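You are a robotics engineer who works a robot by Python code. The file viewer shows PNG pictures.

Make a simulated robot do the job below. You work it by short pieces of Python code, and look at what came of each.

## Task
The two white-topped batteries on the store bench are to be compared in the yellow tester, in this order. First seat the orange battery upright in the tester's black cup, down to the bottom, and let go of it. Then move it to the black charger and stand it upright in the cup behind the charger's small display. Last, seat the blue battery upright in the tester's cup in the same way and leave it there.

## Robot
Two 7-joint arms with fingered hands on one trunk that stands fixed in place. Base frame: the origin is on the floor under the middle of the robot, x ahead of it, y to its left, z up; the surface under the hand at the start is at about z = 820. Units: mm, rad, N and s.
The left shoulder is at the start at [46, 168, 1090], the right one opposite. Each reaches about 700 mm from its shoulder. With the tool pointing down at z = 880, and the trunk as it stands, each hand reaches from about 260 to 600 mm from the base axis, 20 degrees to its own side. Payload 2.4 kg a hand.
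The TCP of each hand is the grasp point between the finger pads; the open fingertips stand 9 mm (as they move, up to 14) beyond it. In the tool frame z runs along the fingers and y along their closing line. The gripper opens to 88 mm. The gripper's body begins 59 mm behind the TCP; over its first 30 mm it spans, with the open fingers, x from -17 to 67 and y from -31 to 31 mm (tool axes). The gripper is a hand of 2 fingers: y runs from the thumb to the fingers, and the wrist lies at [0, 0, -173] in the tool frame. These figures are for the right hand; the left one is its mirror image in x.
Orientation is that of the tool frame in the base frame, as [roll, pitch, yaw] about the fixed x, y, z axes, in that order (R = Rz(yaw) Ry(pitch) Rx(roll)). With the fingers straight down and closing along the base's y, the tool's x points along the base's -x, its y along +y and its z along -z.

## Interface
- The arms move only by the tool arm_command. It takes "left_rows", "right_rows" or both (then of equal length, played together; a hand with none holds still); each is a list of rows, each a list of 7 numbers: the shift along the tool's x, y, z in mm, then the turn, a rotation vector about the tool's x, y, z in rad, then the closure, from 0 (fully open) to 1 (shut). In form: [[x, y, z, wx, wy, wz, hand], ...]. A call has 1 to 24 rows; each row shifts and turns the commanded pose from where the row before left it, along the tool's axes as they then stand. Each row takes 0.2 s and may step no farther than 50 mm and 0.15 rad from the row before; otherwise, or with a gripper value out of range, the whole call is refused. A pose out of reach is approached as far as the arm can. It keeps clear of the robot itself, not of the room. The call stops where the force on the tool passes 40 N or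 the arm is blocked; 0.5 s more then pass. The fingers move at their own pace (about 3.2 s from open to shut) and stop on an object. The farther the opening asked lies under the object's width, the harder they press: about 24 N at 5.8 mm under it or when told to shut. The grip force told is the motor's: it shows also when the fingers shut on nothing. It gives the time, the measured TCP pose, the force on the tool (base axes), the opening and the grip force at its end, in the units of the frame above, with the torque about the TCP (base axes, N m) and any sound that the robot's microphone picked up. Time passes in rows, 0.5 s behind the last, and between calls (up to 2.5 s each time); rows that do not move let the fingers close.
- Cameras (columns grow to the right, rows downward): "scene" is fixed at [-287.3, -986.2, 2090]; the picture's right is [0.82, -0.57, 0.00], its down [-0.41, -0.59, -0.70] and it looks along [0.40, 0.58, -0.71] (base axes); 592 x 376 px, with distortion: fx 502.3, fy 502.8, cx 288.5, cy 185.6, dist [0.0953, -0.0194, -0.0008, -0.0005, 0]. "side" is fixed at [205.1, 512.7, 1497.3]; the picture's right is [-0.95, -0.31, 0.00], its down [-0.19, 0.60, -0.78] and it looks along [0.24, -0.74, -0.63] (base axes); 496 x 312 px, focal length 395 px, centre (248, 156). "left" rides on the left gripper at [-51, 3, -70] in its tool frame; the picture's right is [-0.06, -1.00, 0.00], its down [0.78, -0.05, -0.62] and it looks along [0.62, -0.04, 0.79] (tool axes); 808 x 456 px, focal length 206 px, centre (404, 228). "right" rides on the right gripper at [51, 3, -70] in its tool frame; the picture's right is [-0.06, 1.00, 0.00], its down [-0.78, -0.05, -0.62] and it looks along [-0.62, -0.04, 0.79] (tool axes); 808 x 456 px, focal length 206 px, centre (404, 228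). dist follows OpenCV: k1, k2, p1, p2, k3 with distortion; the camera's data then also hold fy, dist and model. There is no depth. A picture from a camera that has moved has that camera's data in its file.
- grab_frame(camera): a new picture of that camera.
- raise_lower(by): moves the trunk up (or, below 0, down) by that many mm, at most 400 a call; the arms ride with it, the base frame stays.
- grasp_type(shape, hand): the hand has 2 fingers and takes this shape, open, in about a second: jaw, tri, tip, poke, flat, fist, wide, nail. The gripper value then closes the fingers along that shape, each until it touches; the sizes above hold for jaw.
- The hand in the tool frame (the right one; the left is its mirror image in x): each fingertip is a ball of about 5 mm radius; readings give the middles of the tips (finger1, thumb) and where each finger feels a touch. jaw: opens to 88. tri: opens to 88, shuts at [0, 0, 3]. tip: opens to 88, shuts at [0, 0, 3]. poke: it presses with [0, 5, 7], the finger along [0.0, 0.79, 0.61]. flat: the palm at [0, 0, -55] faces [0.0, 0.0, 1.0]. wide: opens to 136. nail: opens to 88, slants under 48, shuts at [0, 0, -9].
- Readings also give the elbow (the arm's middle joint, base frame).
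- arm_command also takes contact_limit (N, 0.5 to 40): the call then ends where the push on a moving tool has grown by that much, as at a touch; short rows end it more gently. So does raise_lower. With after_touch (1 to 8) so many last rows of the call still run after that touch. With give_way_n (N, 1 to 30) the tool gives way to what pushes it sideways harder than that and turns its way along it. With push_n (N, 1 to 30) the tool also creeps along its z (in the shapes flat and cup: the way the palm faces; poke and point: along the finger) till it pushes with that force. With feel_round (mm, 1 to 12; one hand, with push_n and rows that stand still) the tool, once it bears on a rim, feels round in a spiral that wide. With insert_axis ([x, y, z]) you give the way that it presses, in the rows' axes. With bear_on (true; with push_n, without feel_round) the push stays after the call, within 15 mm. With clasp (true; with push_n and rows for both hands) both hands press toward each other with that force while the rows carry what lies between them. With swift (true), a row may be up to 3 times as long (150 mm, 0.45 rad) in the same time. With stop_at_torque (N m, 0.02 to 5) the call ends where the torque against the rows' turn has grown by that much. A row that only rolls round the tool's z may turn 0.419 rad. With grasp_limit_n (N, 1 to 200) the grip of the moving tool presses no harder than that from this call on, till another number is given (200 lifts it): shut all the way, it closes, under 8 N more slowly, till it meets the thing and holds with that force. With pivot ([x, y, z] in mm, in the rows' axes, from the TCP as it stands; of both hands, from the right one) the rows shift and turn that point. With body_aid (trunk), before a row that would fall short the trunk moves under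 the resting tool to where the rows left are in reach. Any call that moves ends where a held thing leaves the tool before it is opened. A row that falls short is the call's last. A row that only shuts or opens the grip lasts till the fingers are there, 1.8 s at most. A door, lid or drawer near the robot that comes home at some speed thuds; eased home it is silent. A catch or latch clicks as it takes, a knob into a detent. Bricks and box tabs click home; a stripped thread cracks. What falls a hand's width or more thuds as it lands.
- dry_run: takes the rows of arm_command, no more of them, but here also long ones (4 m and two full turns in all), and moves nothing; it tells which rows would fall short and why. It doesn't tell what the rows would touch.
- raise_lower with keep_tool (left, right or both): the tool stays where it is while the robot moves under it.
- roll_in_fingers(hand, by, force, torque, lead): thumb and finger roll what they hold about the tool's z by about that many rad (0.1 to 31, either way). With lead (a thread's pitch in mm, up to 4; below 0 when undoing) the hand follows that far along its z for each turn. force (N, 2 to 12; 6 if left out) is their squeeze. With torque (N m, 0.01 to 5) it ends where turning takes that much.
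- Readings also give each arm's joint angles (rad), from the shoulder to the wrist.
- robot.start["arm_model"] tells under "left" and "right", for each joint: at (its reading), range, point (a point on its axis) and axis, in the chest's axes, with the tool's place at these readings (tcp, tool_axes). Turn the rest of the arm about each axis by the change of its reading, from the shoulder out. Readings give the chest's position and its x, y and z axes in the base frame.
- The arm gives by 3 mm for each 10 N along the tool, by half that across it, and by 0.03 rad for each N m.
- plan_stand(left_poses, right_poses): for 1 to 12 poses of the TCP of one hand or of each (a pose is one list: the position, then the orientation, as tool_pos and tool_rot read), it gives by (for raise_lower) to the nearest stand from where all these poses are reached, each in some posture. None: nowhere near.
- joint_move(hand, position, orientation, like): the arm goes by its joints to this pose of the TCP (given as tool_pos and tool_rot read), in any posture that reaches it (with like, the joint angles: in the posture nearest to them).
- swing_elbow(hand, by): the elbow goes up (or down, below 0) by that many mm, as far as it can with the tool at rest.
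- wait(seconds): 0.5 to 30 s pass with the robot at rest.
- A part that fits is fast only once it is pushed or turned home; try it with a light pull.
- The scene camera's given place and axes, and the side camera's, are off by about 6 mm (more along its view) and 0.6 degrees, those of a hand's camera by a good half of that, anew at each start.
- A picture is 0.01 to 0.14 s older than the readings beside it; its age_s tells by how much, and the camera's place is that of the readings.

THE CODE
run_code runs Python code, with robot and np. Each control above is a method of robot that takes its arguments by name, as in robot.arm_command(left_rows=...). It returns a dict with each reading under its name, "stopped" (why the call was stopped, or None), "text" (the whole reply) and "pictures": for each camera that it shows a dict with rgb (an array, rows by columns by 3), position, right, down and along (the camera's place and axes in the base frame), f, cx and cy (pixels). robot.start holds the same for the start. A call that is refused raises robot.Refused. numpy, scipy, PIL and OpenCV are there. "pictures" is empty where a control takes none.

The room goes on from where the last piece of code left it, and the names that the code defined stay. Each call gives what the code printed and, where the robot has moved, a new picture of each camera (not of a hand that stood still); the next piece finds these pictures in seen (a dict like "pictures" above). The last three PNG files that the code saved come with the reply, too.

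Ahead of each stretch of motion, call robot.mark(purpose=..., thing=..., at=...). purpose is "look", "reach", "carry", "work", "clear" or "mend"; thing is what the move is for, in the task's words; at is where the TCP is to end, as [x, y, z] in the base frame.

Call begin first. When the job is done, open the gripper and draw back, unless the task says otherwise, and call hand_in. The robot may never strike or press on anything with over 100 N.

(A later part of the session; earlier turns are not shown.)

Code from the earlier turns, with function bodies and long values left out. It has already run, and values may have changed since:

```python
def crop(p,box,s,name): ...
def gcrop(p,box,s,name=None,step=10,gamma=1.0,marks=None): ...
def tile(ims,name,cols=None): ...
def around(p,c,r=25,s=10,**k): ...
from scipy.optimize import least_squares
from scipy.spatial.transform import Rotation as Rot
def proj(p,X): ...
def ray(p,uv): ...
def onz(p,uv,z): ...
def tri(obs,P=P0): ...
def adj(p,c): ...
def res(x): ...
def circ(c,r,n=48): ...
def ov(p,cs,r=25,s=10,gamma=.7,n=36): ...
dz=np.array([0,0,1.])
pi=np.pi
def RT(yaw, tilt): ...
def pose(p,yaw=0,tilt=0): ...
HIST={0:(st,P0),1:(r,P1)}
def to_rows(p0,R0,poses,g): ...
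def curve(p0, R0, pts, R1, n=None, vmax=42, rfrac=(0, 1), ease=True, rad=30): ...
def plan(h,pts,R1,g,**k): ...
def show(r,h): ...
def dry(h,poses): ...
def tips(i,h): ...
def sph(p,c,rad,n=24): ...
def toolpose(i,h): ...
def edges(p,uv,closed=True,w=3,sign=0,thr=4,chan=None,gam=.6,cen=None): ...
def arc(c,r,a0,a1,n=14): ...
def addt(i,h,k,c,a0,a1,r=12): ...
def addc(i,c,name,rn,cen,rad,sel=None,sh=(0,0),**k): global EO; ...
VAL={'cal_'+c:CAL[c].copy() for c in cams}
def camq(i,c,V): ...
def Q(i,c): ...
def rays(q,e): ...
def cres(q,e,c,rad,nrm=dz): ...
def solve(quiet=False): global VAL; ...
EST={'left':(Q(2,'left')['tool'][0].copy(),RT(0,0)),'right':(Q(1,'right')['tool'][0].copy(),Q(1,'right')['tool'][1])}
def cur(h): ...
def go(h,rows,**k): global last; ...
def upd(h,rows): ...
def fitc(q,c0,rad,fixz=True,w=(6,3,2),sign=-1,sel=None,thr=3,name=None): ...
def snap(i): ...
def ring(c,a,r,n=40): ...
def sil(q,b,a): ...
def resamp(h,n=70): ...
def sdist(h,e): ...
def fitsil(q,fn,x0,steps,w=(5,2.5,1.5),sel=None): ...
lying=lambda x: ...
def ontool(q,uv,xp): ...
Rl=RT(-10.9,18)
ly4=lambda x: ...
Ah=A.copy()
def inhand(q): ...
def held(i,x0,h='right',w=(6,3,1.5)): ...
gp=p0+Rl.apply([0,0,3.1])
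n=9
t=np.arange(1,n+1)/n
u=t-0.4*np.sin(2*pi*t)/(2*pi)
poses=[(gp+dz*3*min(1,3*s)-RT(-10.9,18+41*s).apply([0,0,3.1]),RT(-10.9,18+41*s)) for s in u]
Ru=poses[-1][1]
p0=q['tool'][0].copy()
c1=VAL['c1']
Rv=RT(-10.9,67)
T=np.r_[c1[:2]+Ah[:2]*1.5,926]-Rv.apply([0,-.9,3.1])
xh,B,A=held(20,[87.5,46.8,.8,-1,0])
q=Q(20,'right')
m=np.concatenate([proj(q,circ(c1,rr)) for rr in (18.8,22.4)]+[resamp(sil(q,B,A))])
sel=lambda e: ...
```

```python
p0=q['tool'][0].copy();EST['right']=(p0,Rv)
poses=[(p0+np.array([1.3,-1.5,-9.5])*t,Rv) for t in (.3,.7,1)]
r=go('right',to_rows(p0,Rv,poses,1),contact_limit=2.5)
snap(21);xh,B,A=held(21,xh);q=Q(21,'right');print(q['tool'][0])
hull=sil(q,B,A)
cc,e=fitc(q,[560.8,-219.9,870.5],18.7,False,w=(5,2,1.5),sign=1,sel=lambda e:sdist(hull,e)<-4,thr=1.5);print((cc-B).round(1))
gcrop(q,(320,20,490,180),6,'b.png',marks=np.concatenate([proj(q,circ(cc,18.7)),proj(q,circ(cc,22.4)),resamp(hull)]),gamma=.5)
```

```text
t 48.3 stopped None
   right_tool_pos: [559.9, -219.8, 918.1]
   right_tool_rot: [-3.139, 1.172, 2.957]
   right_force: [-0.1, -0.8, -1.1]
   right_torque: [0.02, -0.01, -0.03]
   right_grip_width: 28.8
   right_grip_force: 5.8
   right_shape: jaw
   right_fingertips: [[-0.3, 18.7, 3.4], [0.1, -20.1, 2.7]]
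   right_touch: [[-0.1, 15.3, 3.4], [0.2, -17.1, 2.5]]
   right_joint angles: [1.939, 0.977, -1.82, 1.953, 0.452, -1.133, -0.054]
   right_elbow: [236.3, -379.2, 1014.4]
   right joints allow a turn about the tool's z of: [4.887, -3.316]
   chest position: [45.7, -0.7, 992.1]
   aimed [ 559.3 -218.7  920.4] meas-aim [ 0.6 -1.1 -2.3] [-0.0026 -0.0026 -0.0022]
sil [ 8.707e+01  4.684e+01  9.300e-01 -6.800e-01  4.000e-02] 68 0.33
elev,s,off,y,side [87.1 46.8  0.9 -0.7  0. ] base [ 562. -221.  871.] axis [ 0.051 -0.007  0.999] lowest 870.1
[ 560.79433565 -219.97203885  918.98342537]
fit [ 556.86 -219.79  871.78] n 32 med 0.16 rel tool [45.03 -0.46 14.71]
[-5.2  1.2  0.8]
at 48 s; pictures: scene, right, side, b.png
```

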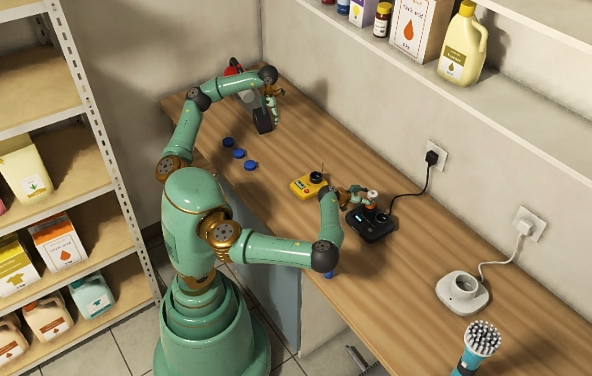

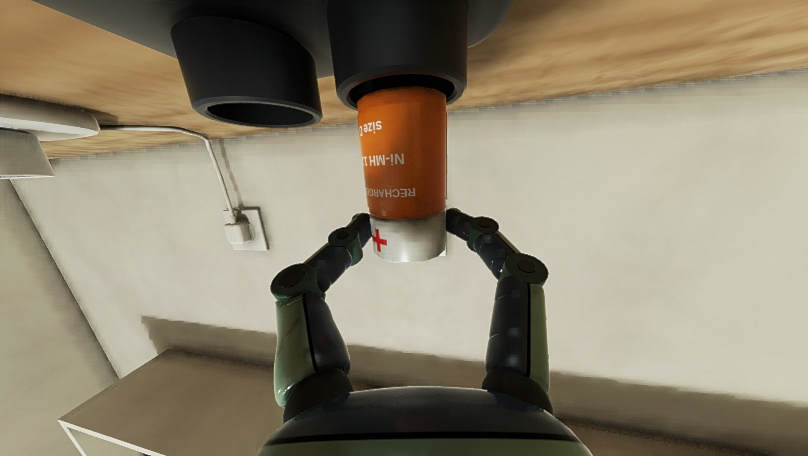

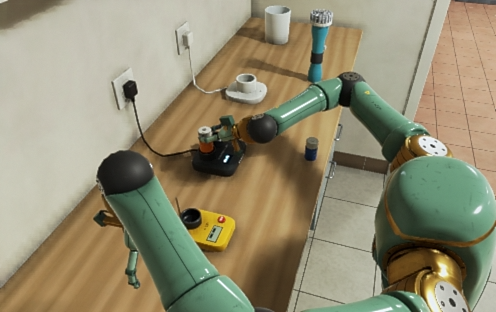

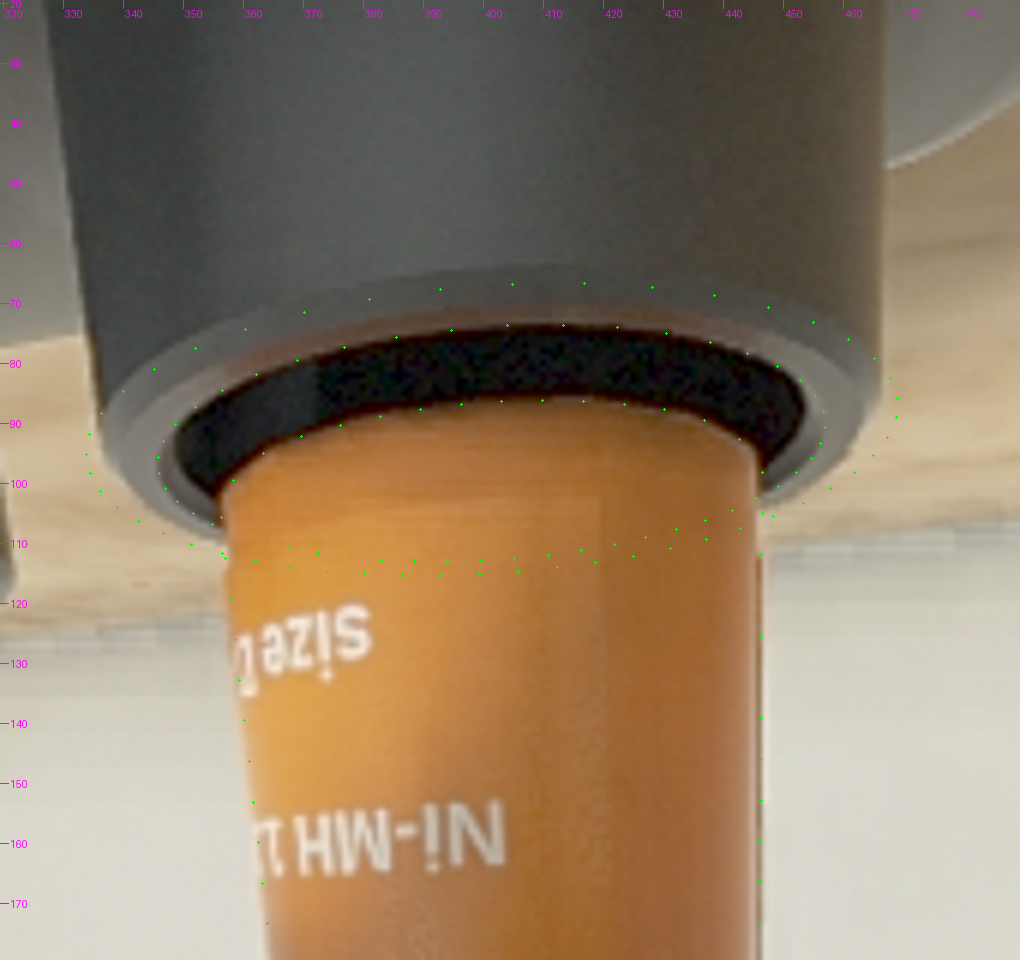

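```python
p0=EST['right'][0].copy()
zs=np.cumsum([1.5,2,3,3,3,3,2]+[1.2]*6)
poses=[(p0-dz*z-Ah*min(1,z/8)*0.8,Rv) for z in zs]
r=go('right',to_rows(p0,Rv,poses,1),contact_limit=3)
snap(22);q=Q(22,'right');print(q['tool'][0]);B,A=inhand(q)(xh);print(B,A)
gcrop(q,(300,60,510,290),4,'b.png',marks=np.concatenate([proj(q,circ(c1,22.4)),resamp(sil(q,B,A))]),gamma=.5)
```

```text
t 51.2 stopped None
   right_tool_pos: [559.1, -218.8, 895.6]
   right_tool_rot: [-3.136, 1.174, 2.963]
   right_force: [0.4, 0.2, 2.4]
   right_torque: [-0.02, -0.03, 0.0]
   right_grip_width: 29.1
   right_grip_force: 5.9
   right_shape: jaw
   right_fingertips: [[-0.3, 18.7, 3.4], [-0.3, -20.5, 2.9]]
   right_touch: [[0.4, 14.9, 2.8], [0.1, -16.5, 3.0]]
   right_joint angles: [1.918, 0.97, -1.874, 1.957, 0.384, -1.119, 0.016]
   right_elbow: [237.0, -376.2, 1007.5]
   right joints allow a turn about the tool's z of: [4.887, -3.491]
   chest position: [46.7, 0.2, 989.3]
   aimed [ 558.5 -218.6  895.7] meas-aim [ 0.6 -0.2 -0.1] [-0.0051 -0.0046 -0.0045]
[ 558.45259738 -218.73816827  896.37703825]
[ 559.66915365 -219.79210326  848.35493697] [ 0.05077602 -0.00665504  0.99868789]
at 51 s; pictures: scene, right, side, b.png
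```

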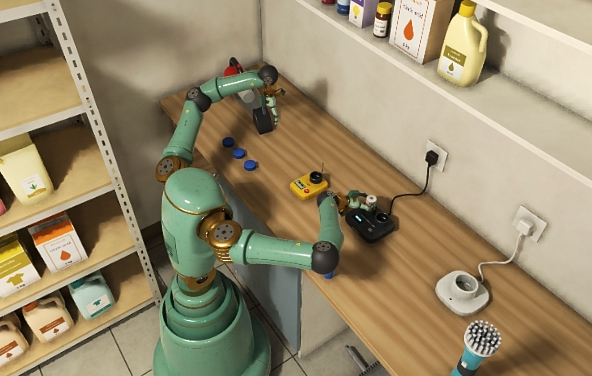

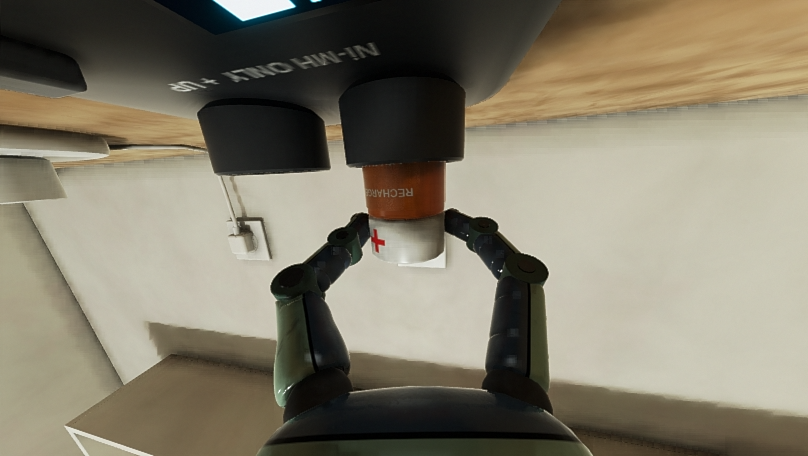

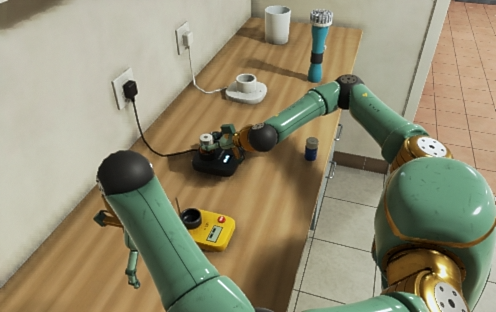

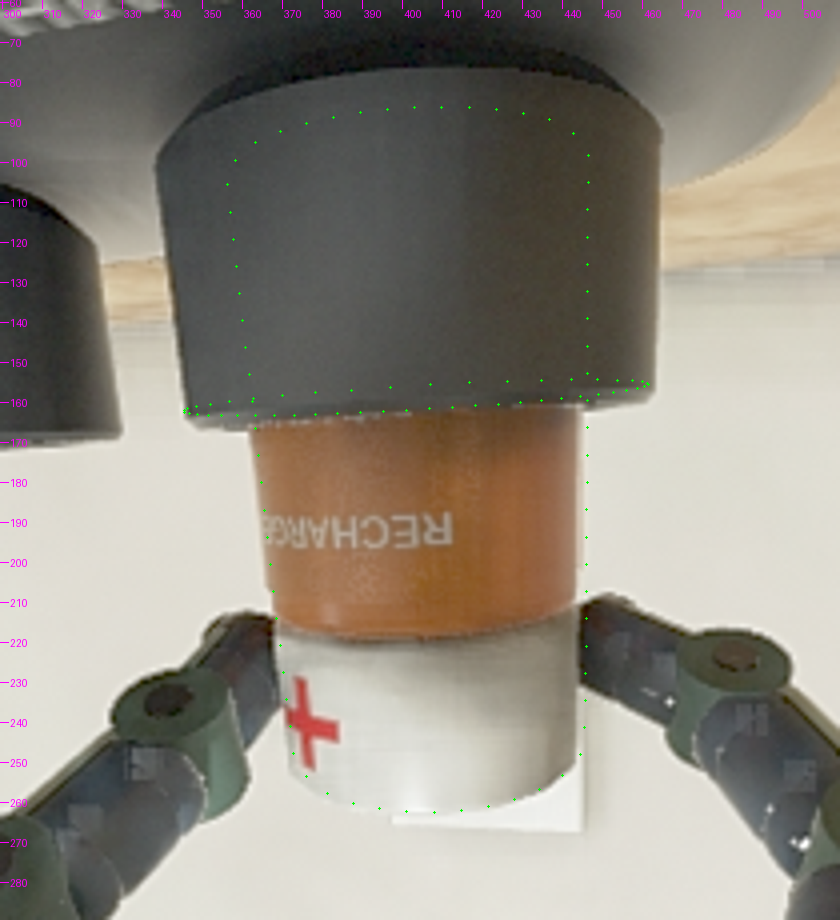

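```python
p0=np.array([558.6,-218.8,896.1]);EST['right']=(p0,Rv)
Rb=RT(-10,3);bl=VAL['bl']
Gb=bl-18*dz-Rb.apply([0,-1.0,3.1]);Hb=Gb+dz*42
pc=p0-Ah*40+dz*40
dry('right',[(pc,Rv),((Hb+pc)/2+dz*45,RT(-10,30)),(Hb+dz*35,Rb),(Hb,Rb),(Gb,Rb),(Gb+dz*70,Rb),((505,1,935),RT(5,3)),((505,1,885),RT(5,3))])
robot.mark(purpose='clear',thing='orange battery',at=[float(v) for v in pc])
r=go('right',[[0,0,0,0,0,0,.28]]+plan('right',[pc],Rv,.28,n=4))
snap(23);q=Q(23,'right')
```

```text
every row is in reach
right fingertips at the last pose, as now bent (base frame): [[504.0, 18.0, 880.0], [507.0, -20.0, 880.0]]
t 53.7 stopped None
   right_tool_pos: [519.5, -211.1, 933.9]
   right_tool_rot: [-3.136, 1.171, 2.961]
   right_force: [0.7, 0.0, -0.1]
   right_torque: [0.01, 0.03, -0.02]
   right_grip_width: 62.5
   right_grip_force: 0.1
   right_shape: jaw
   right_fingertips: [[0.2, 37.0, 2.7], [0.4, -38.5, 3.0]]
   right_joint angles: [2.012, 1.044, -1.824, 2.145, 0.49, -1.257, -0.037]
   right_elbow: [219.5, -388.6, 1023.4]
   right joints allow a turn about the tool's z of: [4.887, -3.316]
   chest position: [46.8, 0.1, 989.2]
   aimed [ 519.4 -211.   936.1] meas-aim [ 0.1 -0.1 -2.2] [-0.0033 -0.0016 -0.0038]
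at 54 s; pictures: scene, right, side
```

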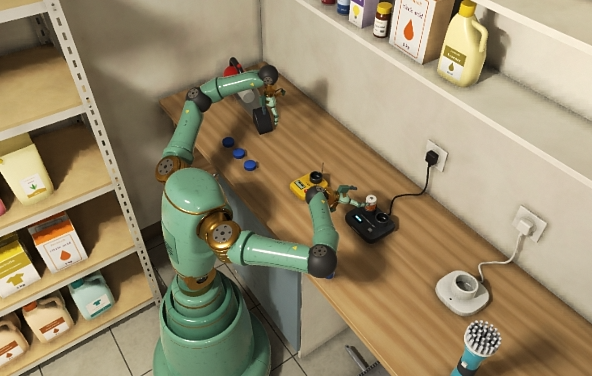

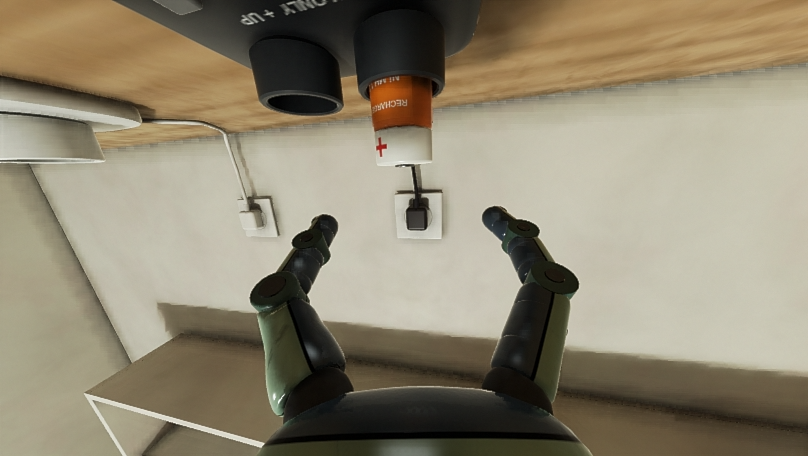

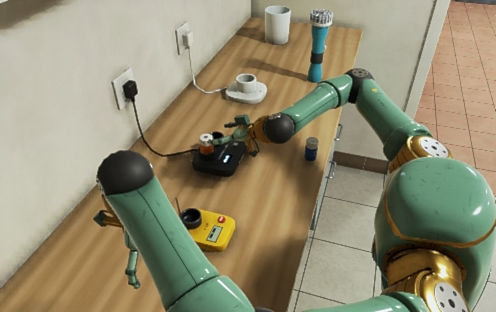

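```python
rows=plan('right',[Hb+dz*50+[10,5,0],Hb],Rb,.28,vmax=36,rad=45,rfrac=(0,.85))
t_=robot.dry_run(right_rows=rows)['text'];print(len(rows),t_)
if t_.startswith('every'):
    robot.mark(purpose='reach',thing='blue battery',at=[float(v) for v in Gb])
    r=go('right',rows)
    snap(24);q=Q(24,'right');print(q['tool'][0])
    c,e=fitc(q,bl,16.16,False)
    gcrop(q,(310,120,510,250),6,'a.png',marks=np.concatenate([e,proj(q,circ(c-58.5*dz,16.2))]),gamma=.9)
```

```text
14 every row is in reach
right fingertips at the last pose, as now bent (base frame): [[313.0, -293.0, 901.0], [300.0, -367.0, 900.0]]
t 56.9 stopped None
   right_tool_pos: [306.2, -331.1, 901.3]
   right_tool_rot: [3.141, 0.054, 2.97]
   right_force: [0.2, -0.5, -0.6]
   right_torque: [0.0, 0.01, 0.02]
   right_grip_width: 62.5
   right_grip_force: 0.0
   right_shape: jaw
   right_fingertips: [[0.2, 37.0, 2.7], [0.4, -38.5, 3.0]]
   right_joint angles: [2.224, 1.59, -1.688, 2.159, 1.731, -1.838, -0.812]
   right_elbow: [82.8, -438.3, 995.9]
   right joints allow a turn about the tool's z of: [3.665, -2.094]
   chest position: [46.2, -2.1, 991.5]
   aimed [ 305.8 -328.3  905.5] meas-aim [ 0.4 -2.8 -4.2] [-0.0007 -0.0016 -0.0029]
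[ 305.58870716 -330.24464711  902.32238511]
fit [ 305.98 -329.85  877.7 ] n 59 med 0.17 rel tool [ 1.    0.46 24.6 ]
at 57 s; pictures: scene, right, side, a.png
```

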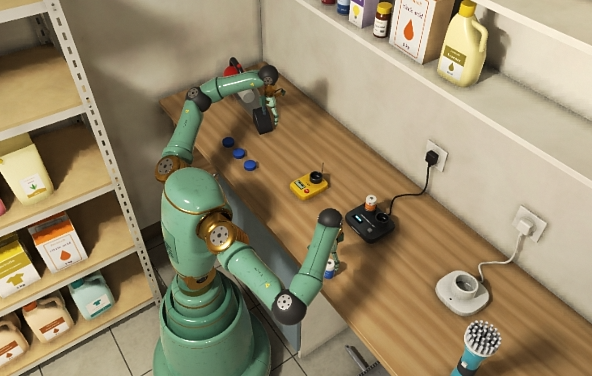

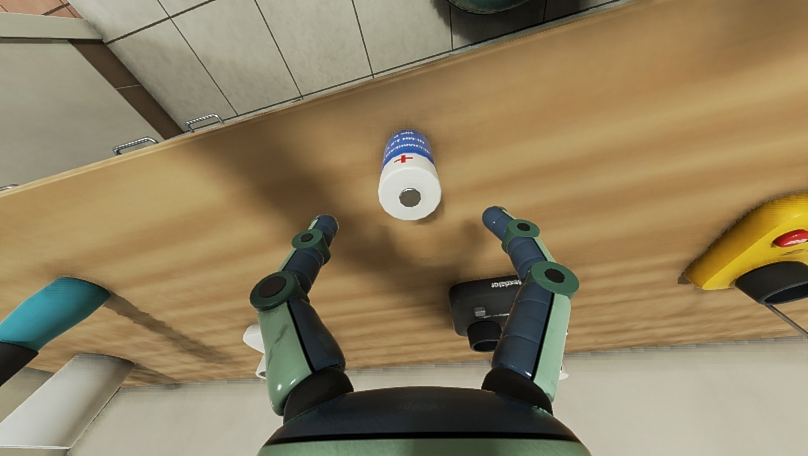

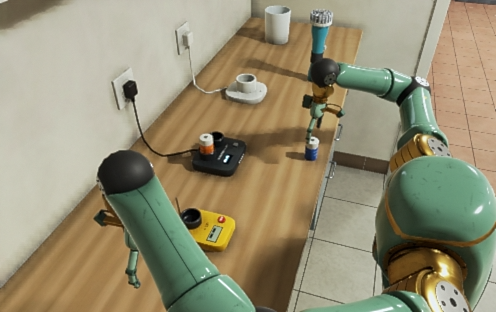

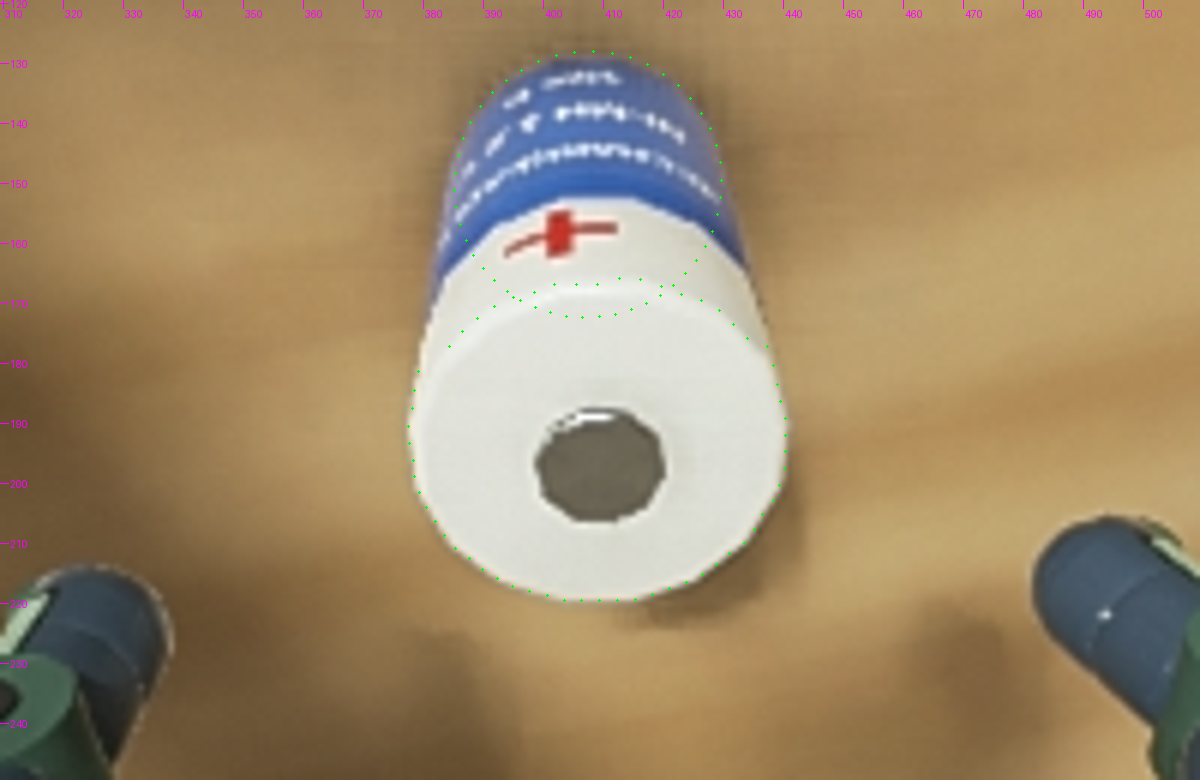

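```python
d=q['tool'][1].inv().apply(c-18.5*dz-q['tool'][0])-[0,-.9,3.1];print(d)
EST['right']=(q['tool'][0].copy(),Rb)
r=go('right',[[d[0]/8,d[1]/3,d[2]/8,0,0,0,.28]]*3+[[d[0]/8,0,d[2]/8,0,0,0,.28]]*5,contact_limit=3)
snap(25);q=Q(25,'right');c,e=fitc(q,c,16.16,False);print(q['tool'][0],q['tool'][1].inv().apply(c-18.5*dz-q['tool'][0]))
xh,B,A=held(25,[90,40,0,-.9,0])
```

```text
[ 1.99808261  1.36397684 39.97403161]
t 58.9 stopped None
   right_tool_pos: [308.2, -328.2, 864.8]
   right_tool_rot: [3.141, 0.054, 2.97]
   right_force: [0.1, 1.0, 0.2]
   right_torque: [0.0, -0.03, -0.01]
   right_grip_width: 62.5
   right_grip_force: 0.1
   right_shape: jaw
   right_fingertips: [[0.2, 37.0, 2.7], [0.4, -38.5, 3.0]]
   right_joint angles: [2.129, 1.62, -1.747, 2.197, 1.642, -1.712, -0.817]
   right_elbow: [78.2, -440.1, 988.7]
   right joints allow a turn about the tool's z of: [3.665, -2.094]
   chest position: [46.2, -2.1, 991.5]
   aimed [ 305.9 -328.9  862.3] meas-aim [2.3 0.7 2.5] [-0.0007 -0.0016 -0.0029]
fit [ 306.12 -329.04  879.08] n 52 med 0.35 rel tool [  1.19  -1.32 -14.74]
[ 308.29146877 -328.06649964  864.41944123] [ 2.17883907 -1.33017383  3.73185646]
sil [91.99 42.26  0.39 -1.62 -1.13] 55 0.3
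elev,s,off,y,side [92.  42.3  0.4 -1.6 -1.1] base [ 310.2 -329.2  819.1] axis [-0.038 -0.014  0.999] lowest 818.5
at 59 s; pictures: scene, right, side
```

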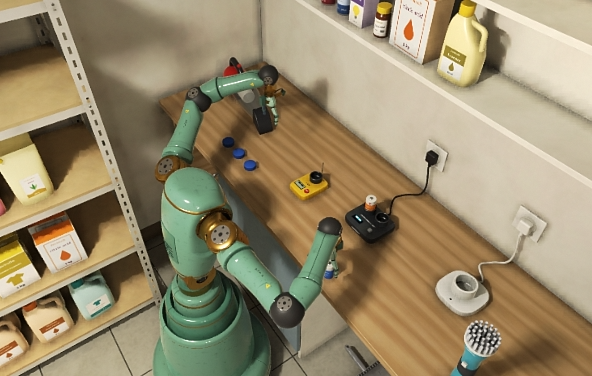

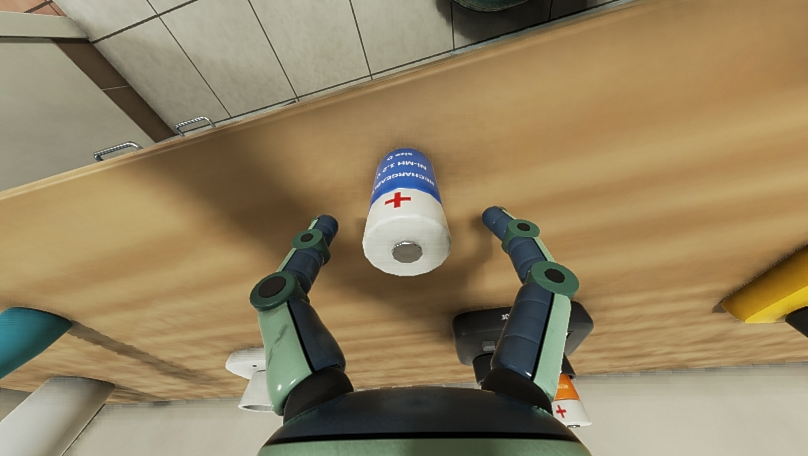

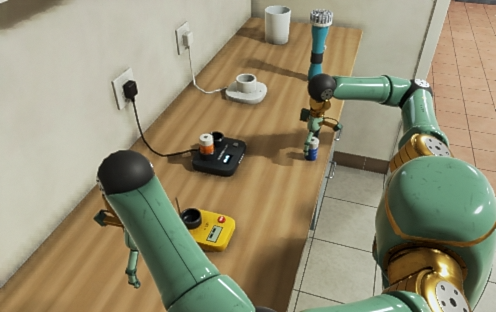

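```python
for i,c0 in ((24,bl),(25,bl),(10,VAL['o2']),(11,VAL['o2']),(12,VAL['o2']+[0,-1,0])):
    qq=Q(i,'right');print('view',i,qq['tool'][0].round(1))
    c_,e=fitc(qq,c0,16.16,True);print('  top z fixed ->',qq['tool'][1].inv().apply(c_-18.5*dz-qq['tool'][0]).round(2))
    if i>20:
        x_,e=fitsil(qq,lambda x:(np.r_[x,819.9],dz),c0[:2],[.1,.1],w=(3,1.5))
        x3,e=fitsil(qq,lambda x:(x,dz),np.r_[x_,820],[.1,.1,.1],w=(1.5,))
q=Q(25,'right')
gcrop(q,(345,135,470,285),7,'b.png',marks=np.concatenate([proj(q,circ(c,16.16)),resamp(sil(q,c-58.7*dz,dz))]),gamma=1.3)
```

```text
view 24 [ 305.6 -330.2  902.3]
fit [ 305.55 -329.78  878.41] n 59 med 0.26 rel tool [ 1.4   0.46 23.87]
  top z fixed -> [ 2.4   0.46 42.35]
sil [ 306.09 -330.03] 66 0.39
sil [ 306.68 -330.11  818.79] 65 0.21
view 25 [ 308.3 -328.1  864.4]
fit [ 306.88 -329.3   878.41] n 53 med 0.51 rel tool [  0.43  -1.45 -14.03]
  top z fixed -> [ 1.42 -1.46  4.44]
sil [ 307.29 -329.48] 62 0.25
sil [ 307.1  -329.39  820.18] 63 0.25
view 10 [495.5   1.7 924.2]
fit [504.88   0.97 903.34] n 58 med 0.2 rel tool [-5.49 -1.61 22.14]
  top z fixed -> [-2.24 -1.55 40.35]
view 11 [504.    1.  888.1]
fit [5.0546e+02 6.0000e-01 9.0334e+02] n 51 med 0.35 rel tool [ -4.07  -0.59 -14.76]
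  top z fixed -> [-0.81 -0.53  3.45]
view 12 [503.8   1.3 888.3]
fit [ 5.0604e+02 -1.3000e-01  9.0334e+02] n 53 med 0.36 rel tool [ -4.69  -1.71 -14.45]
  top z fixed -> [-1.43 -1.65  3.77]
at 59 s; pictures: b.png
```

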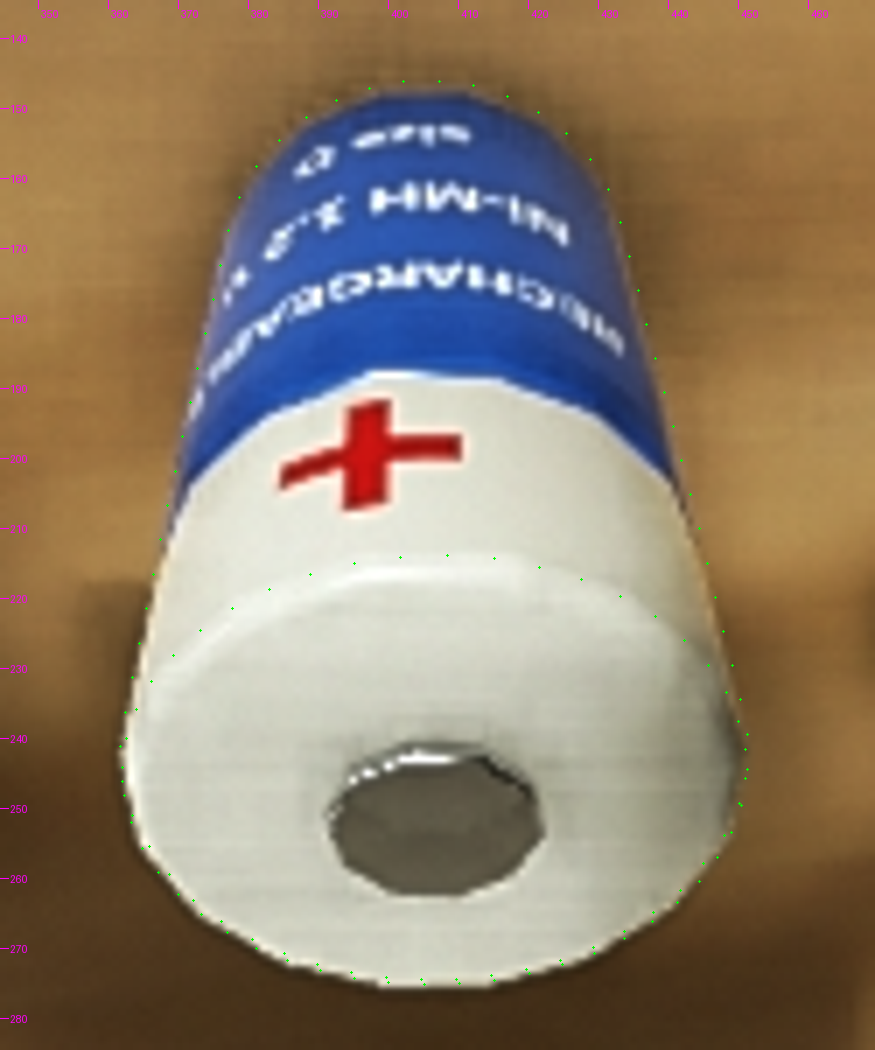

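```python
r=go('right',[[1.0,-.5,0,0,0,0,.45],[0,0,0,0,0,0,.56],[0,0,0,0,0,0,1]],grasp_limit_n=6)
def nub(p,c0=(406,252)):
    g=p['rgb'].mean(2);x0,y0=int(c0[0]),int(c0[1]);s=g[y0-16:y0+17,x0-24:x0+25]
    from scipy.ndimage import label
    m=s<(np.median(s[13:20,20:28])+np.percentile(s,75))/2;l,_=label(m);m=l==l[16,24];yy,xx=np.nonzero(m)
    return np.round([xx.mean()+x0-24,yy.mean()+y0-16,m.sum()],2)
snap(26);q=Q(26,'right');print(q['tool'][0])
x3,e=fitsil(q,lambda x:(x,dz),[307,-329.4,820],[.1,.1,.1],w=(3,1.5));print(q['tool'][1].inv().apply(x3+41*dz-q['tool'][0]))
c,e=fitc(q,c,16.16,False)
print(nub(HIST[25][1]['right']),nub(q))
last=robot.wait(seconds=1.5);print(last.get('right_touch'),last['right_grip_width']);snap(27);print(nub(HIST[27][1]['right']))
```

```text
t 60.7 stopped None
   right_tool_pos: [306.5, -328.0, 864.5]
   right_tool_rot: [3.141, 0.054, 2.97]
   right_force: [0.3, 0.4, -0.4]
   right_mean force: [-0.18, -0.18, 0.01]
   right_torque: [0.02, -0.02, 0.0]
   right_grip_width: 28.7
   right_grip_force: 5.4
   right_shape: jaw
   right_fingertips: [[0.8, 16.2, 3.1], [0.0, -21.9, 2.6]]
   right_touch: [[-0.2, 14.1, 2.5], [-0.2, -18.4, 3.1]]
   right_joint angles: [2.129, 1.625, -1.745, 2.201, 1.642, -1.716, -0.817]
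   right_elbow: [72.5, -437.0, 988.4]
   right joints allow a turn about the tool's z of: [3.665, -2.094]
   chest position: [46.2, -2.1, 991.5]
   aimed [ 304.9 -329.2  862.2] meas-aim [1.6 1.2 2.3] [-0.0007 -0.0016 -0.0029]
[ 306.43428066 -328.28426333  864.86696888]
sil [ 306.23 -330.3   820.48] 62 0.21
[ 0.0364413  -2.01857444  3.38889541]
fit [ 305.28 -330.11  879.32] n 52 med 0.31 rel tool [  0.05  -1.98 -14.47]
[407.1  251.86 518.  ] [405.56 253.43 519.  ]
[[0.7, 15.3, 3.5], [-0.7, -18.3, 3.1]] 28.5
[406.23 253.37 510.  ]
at 62 s; pictures: scene, right, side
```

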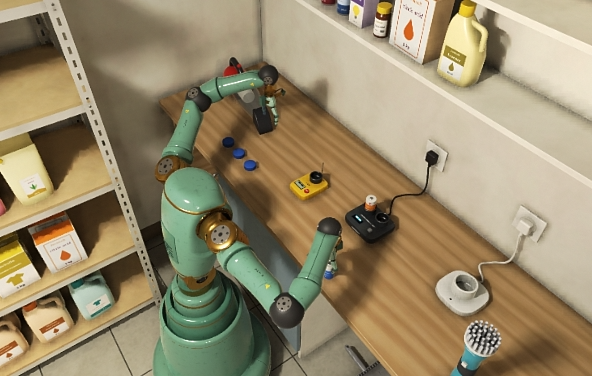

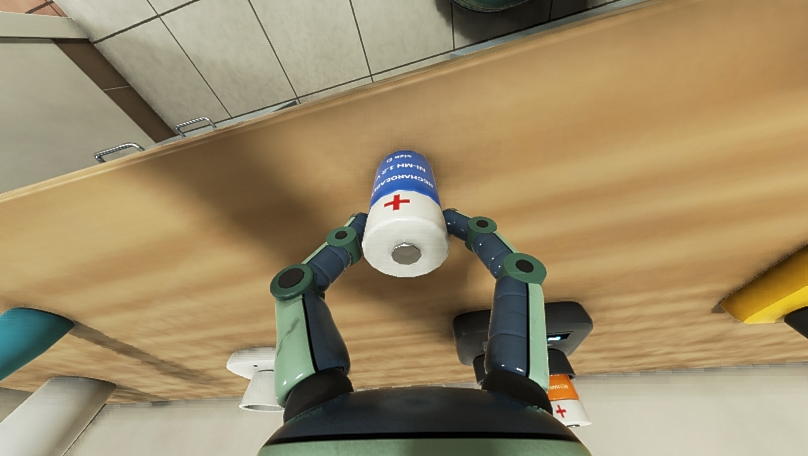

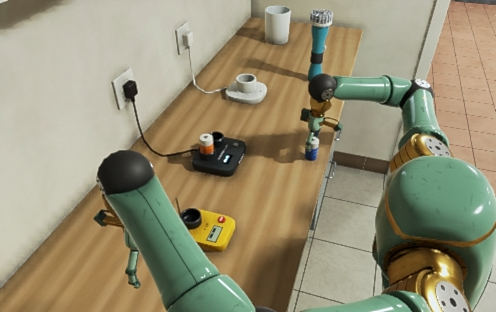

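```python
def cross(p,box=(360,170,450,260)):
    s=p['rgb'][box[1]:box[3],box[0]:box[2]].astype(float);w=np.clip(s[...,0]-s[...,1]-70,0,None)*(s[...,1]<80);yy,xx=np.mgrid[box[1]:box[3],box[0]:box[2]]
    return np.round([(w*xx).sum()/w.sum(),(w*yy).sum()/w.sum()],2)
for i in (25,26,27):print(i,cross(HIST[i][1]['right'],(378,180,425,220)),nub(HIST[i][1]['right']),HIST[i][0]['right_fingertips'])
tile([gcrop(HIST[i][1]['right'],(320,140,500,290),5) for i in (26,27)],'a.png')
```

```text
25 [397.48 199.48] [407.1  251.86 518.  ] [[0.2, 37.0, 2.7], [0.4, -38.5, 3.0]]
26 [395.63 202.14] [405.56 253.43 519.  ] [[0.8, 16.2, 3.1], [0.0, -21.9, 2.6]]
27 [396.27 201.91] [406.23 253.37 510.  ] [[0.5, 18.7, 2.5], [-0.1, -21.6, 3.1]]
at 62 s; pictures: a.png
```

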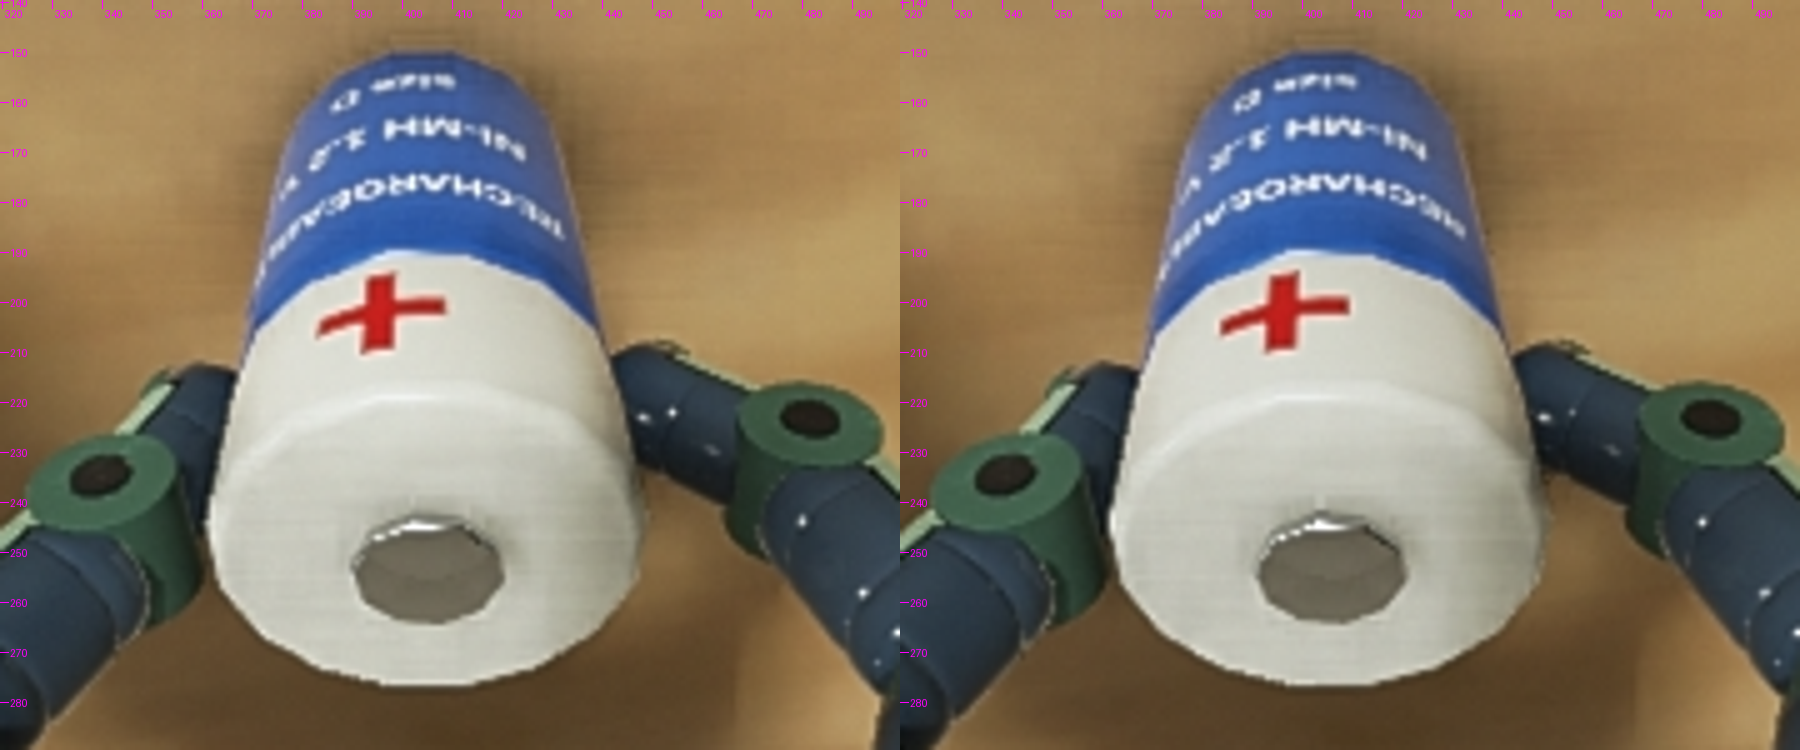

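```python
p0=np.array([306.6,-328.3,864.6]);EST['right']=(p0,Rb);tc=VAL['tc']
Rt=RT(5,3);T=np.r_[tc[:2],864+41.5+12]-Rt.apply([0,-1.7,3.1]);print(T)
robot.mark(purpose='carry',thing='blue battery',at=[float(T[0]),float(T[1]),889])
M=np.array([420,-150,888.])
r=go('right',plan('right',[p0+dz*21,M],RT(-2,3),1,vmax=25,rad=16))
snap(28);n_=nub(HIST[28][1]['right']);c_=cross(HIST[28][1]['right'],(378,180,425,220));print(n_,c_)
if not r['stopped'] and abs(n_[1]-253.4)<2.5 and abs(c_[1]-202)<1.5:
    r=go('right',plan('right',[(458,-85,930),T+dz*10,T],Rt,1,vmax=22,rad=25))
    snap(29);print(nub(HIST[29][1]['right']),cross(HIST[29][1]['right'],(378,180,425,220)))
```

```text
[504.5732307    1.78310113 920.59575156]
t 65.2 stopped None
   right_tool_pos: [419.2, -149.3, 888.3]
   right_tool_rot: [3.135, 0.051, 3.111]
   right_force: [0.4, 0.4, -1.7]
   right_torque: [0.02, 0.0, -0.01]
   right_grip_width: 28.4
   right_grip_force: 6.1
   right_shape: jaw
   right_fingertips: [[0.5, 18.7, 2.5], [-0.1, -21.6, 3.1]]
   right_touch: [[-0.1, 15.6, 2.1], [0.1, -18.7, 2.9]]
   right_joint angles: [2.117, 0.831, -1.787, 1.883, 1.784, -1.524, -0.515]
   right_elbow: [249.8, -347.5, 1060.7]
   right joints allow a turn about the tool's z of: [3.665, -2.443]
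   chest position: [46.4, -0.8, 993.9]
   aimed [ 420. -150.  888.] meas-aim [-0.8  0.7  0.3] [-0.0068  0.0014 -0.0043]
[406.53 251.89 538.  ] [396.42 200.45]
at 65 s; pictures: scene, right, side
```

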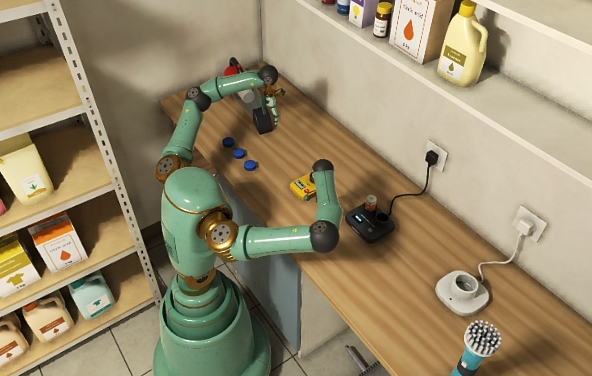

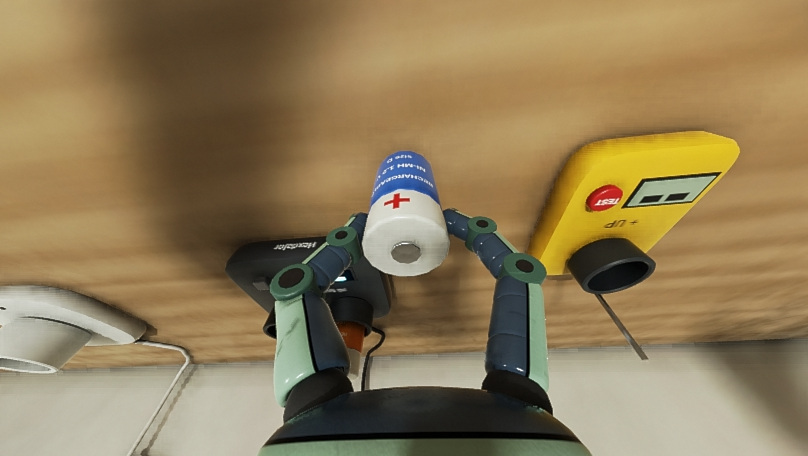

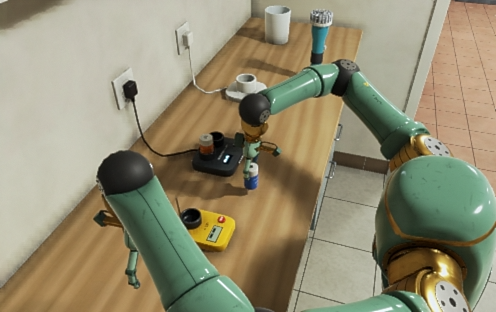

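```python
last=robot.wait(seconds=0.7);snap(29);n2=nub(HIST[29][1]['right']);c2_=cross(HIST[29][1]['right'],(378,180,425,220));print(n2,c2_)
tile([gcrop(HIST[i][1]['right'],(345,140,470,290),5) for i in (27,28,29)],'b.png')
if abs(c2_[1]-c_[1])<.3 and abs(n2[1]-n_[1])<.5:
    r=go('right',plan('right',[(458,-85,930),T+dz*10,T],Rt,1,vmax=22,rad=25))
    snap(30);print(nub(HIST[30][1]['right']),cross(HIST[30][1]['right'],(378,180,425,220)))
```

```text
[406.79 251.86 544.  ] [396.45 200.51]
t 69.3 stopped None
   right_tool_pos: [501.9, 3.3, 919.4]
   right_tool_rot: [-3.137, 0.053, -3.057]
   right_force: [-0.3, -0.4, -1.8]
   right_torque: [0.02, -0.01, 0.03]
   right_grip_width: 28.4
   right_grip_force: 5.7
   right_shape: jaw
   right_fingertips: [[0.5, 18.7, 2.5], [-0.1, -21.6, 3.1]]
   right_touch: [[-0.2, 14.5, 2.8], [-0.2, -17.5, 3.3]]
   right_joint angles: [2.051, 0.157, -1.7, 1.107, 1.836, -1.606, -0.721]
   right_elbow: [321.0, -183.0, 1071.5]
   right joints allow a turn about the tool's z of: [3.84, -2.269]
   chest position: [47.3, 0.9, 993.6]
   aimed [504.6   1.8 920.6] meas-aim [-2.7  1.5 -1.2] [ 0.0047 -0.0006  0.0027]
[406.27 251.79 548.  ] [396.38 200.31]
at 69 s; pictures: scene, right, side, b.png
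```

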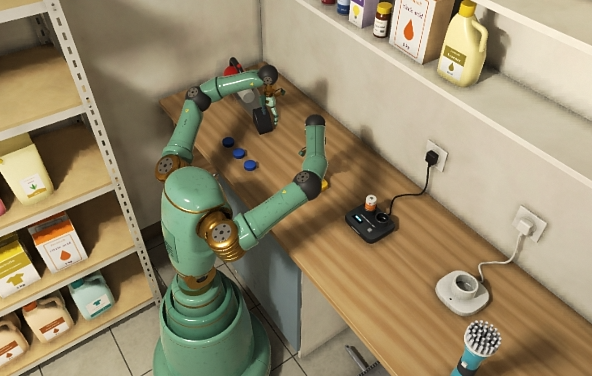

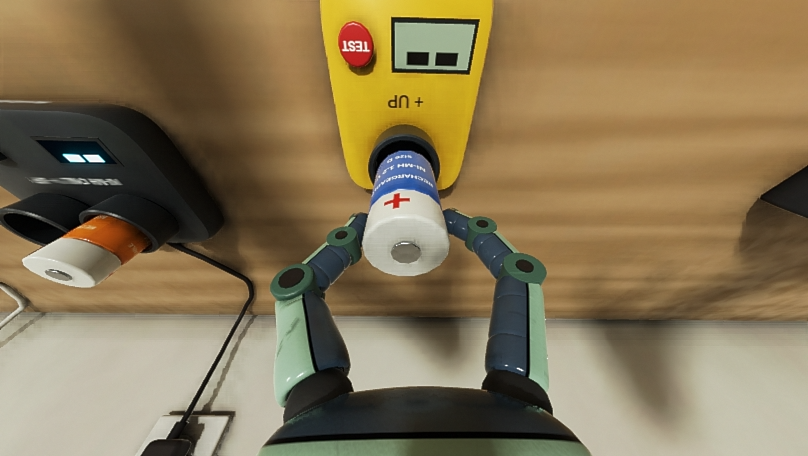

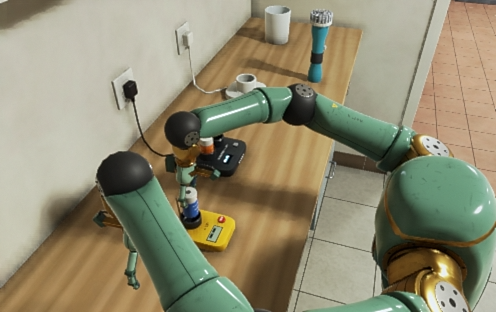

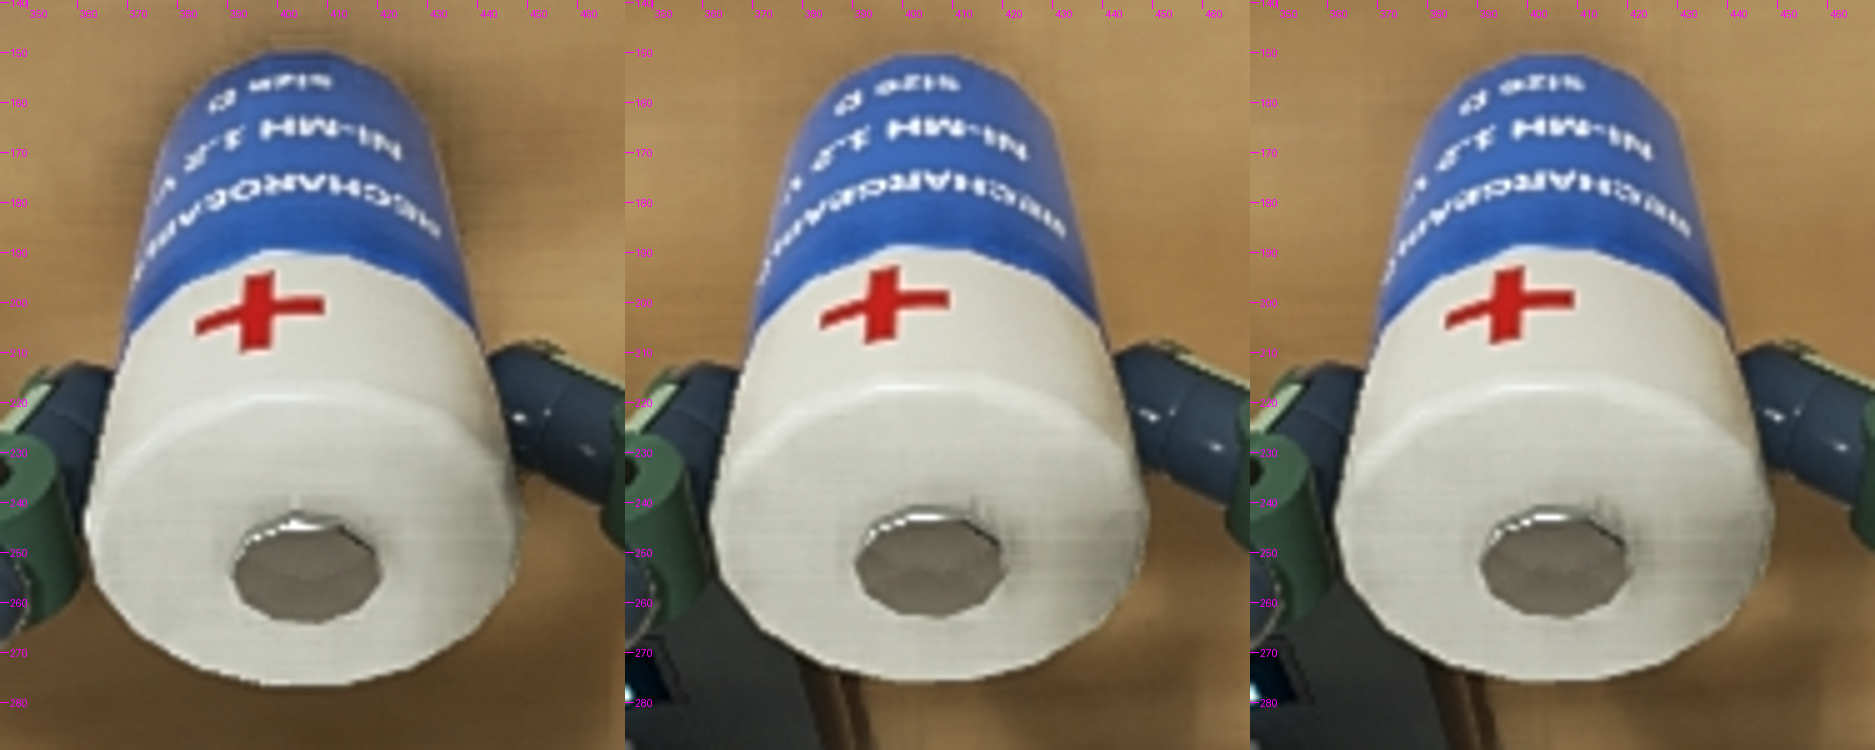

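```python
q=Q(30,'right');print(q['tool'][0])
q26=Q(26,'right');bt=q26['tool'][1].inv().apply(x3-q26['tool'][0])+[-.5,.3,0]
B=q['tool'][0]+q['tool'][1].apply(bt);A=q['tool'][1].apply(Rot.from_rotvec([0,-.02,0]).apply(q26['tool'][1].inv().apply(dz)));print(B,A,'cup-base',tc-B)
m=np.concatenate([resamp(sil(q,B,A),120),proj(q,circ(tc,18.8)),proj(q,circ(tc,22.5))])
ql=Q(30,'left');ml=np.concatenate([resamp(sil(ql,B,A),100),proj(ql,circ(tc,18.8)),proj(ql,circ(tc,22.5))])
tile([gcrop(q,(355,115,455,205),9,marks=m,gamma=.6),gcrop(ql,(605,45,745,135),7,marks=ml,gamma=.6)],'a.png')
print(proj(q,[VAL[n] for n in ('lcdA','lcdB','lcdC','lcdD')]))
gcrop(q,(380,5,490,85),8,'b.png',marks=proj(q,[VAL[n] for n in ('lcdA','lcdB','lcdC','lcdD')]))
```

```text
[502.32264232   2.91150109 920.52758214]
[503.05549385   1.02994641 876.17534317] [-0.01863353  0.00339736  0.99982061] cup-base [  1.8275257   -0.92623599 -12.31167644]
[[479.03642089  19.33948175]
 [390.12235574  17.01416825]
 [391.08706133  72.16291286]
 [469.52939582  74.33992916]]
at 69 s; pictures: a.png, b.png
```

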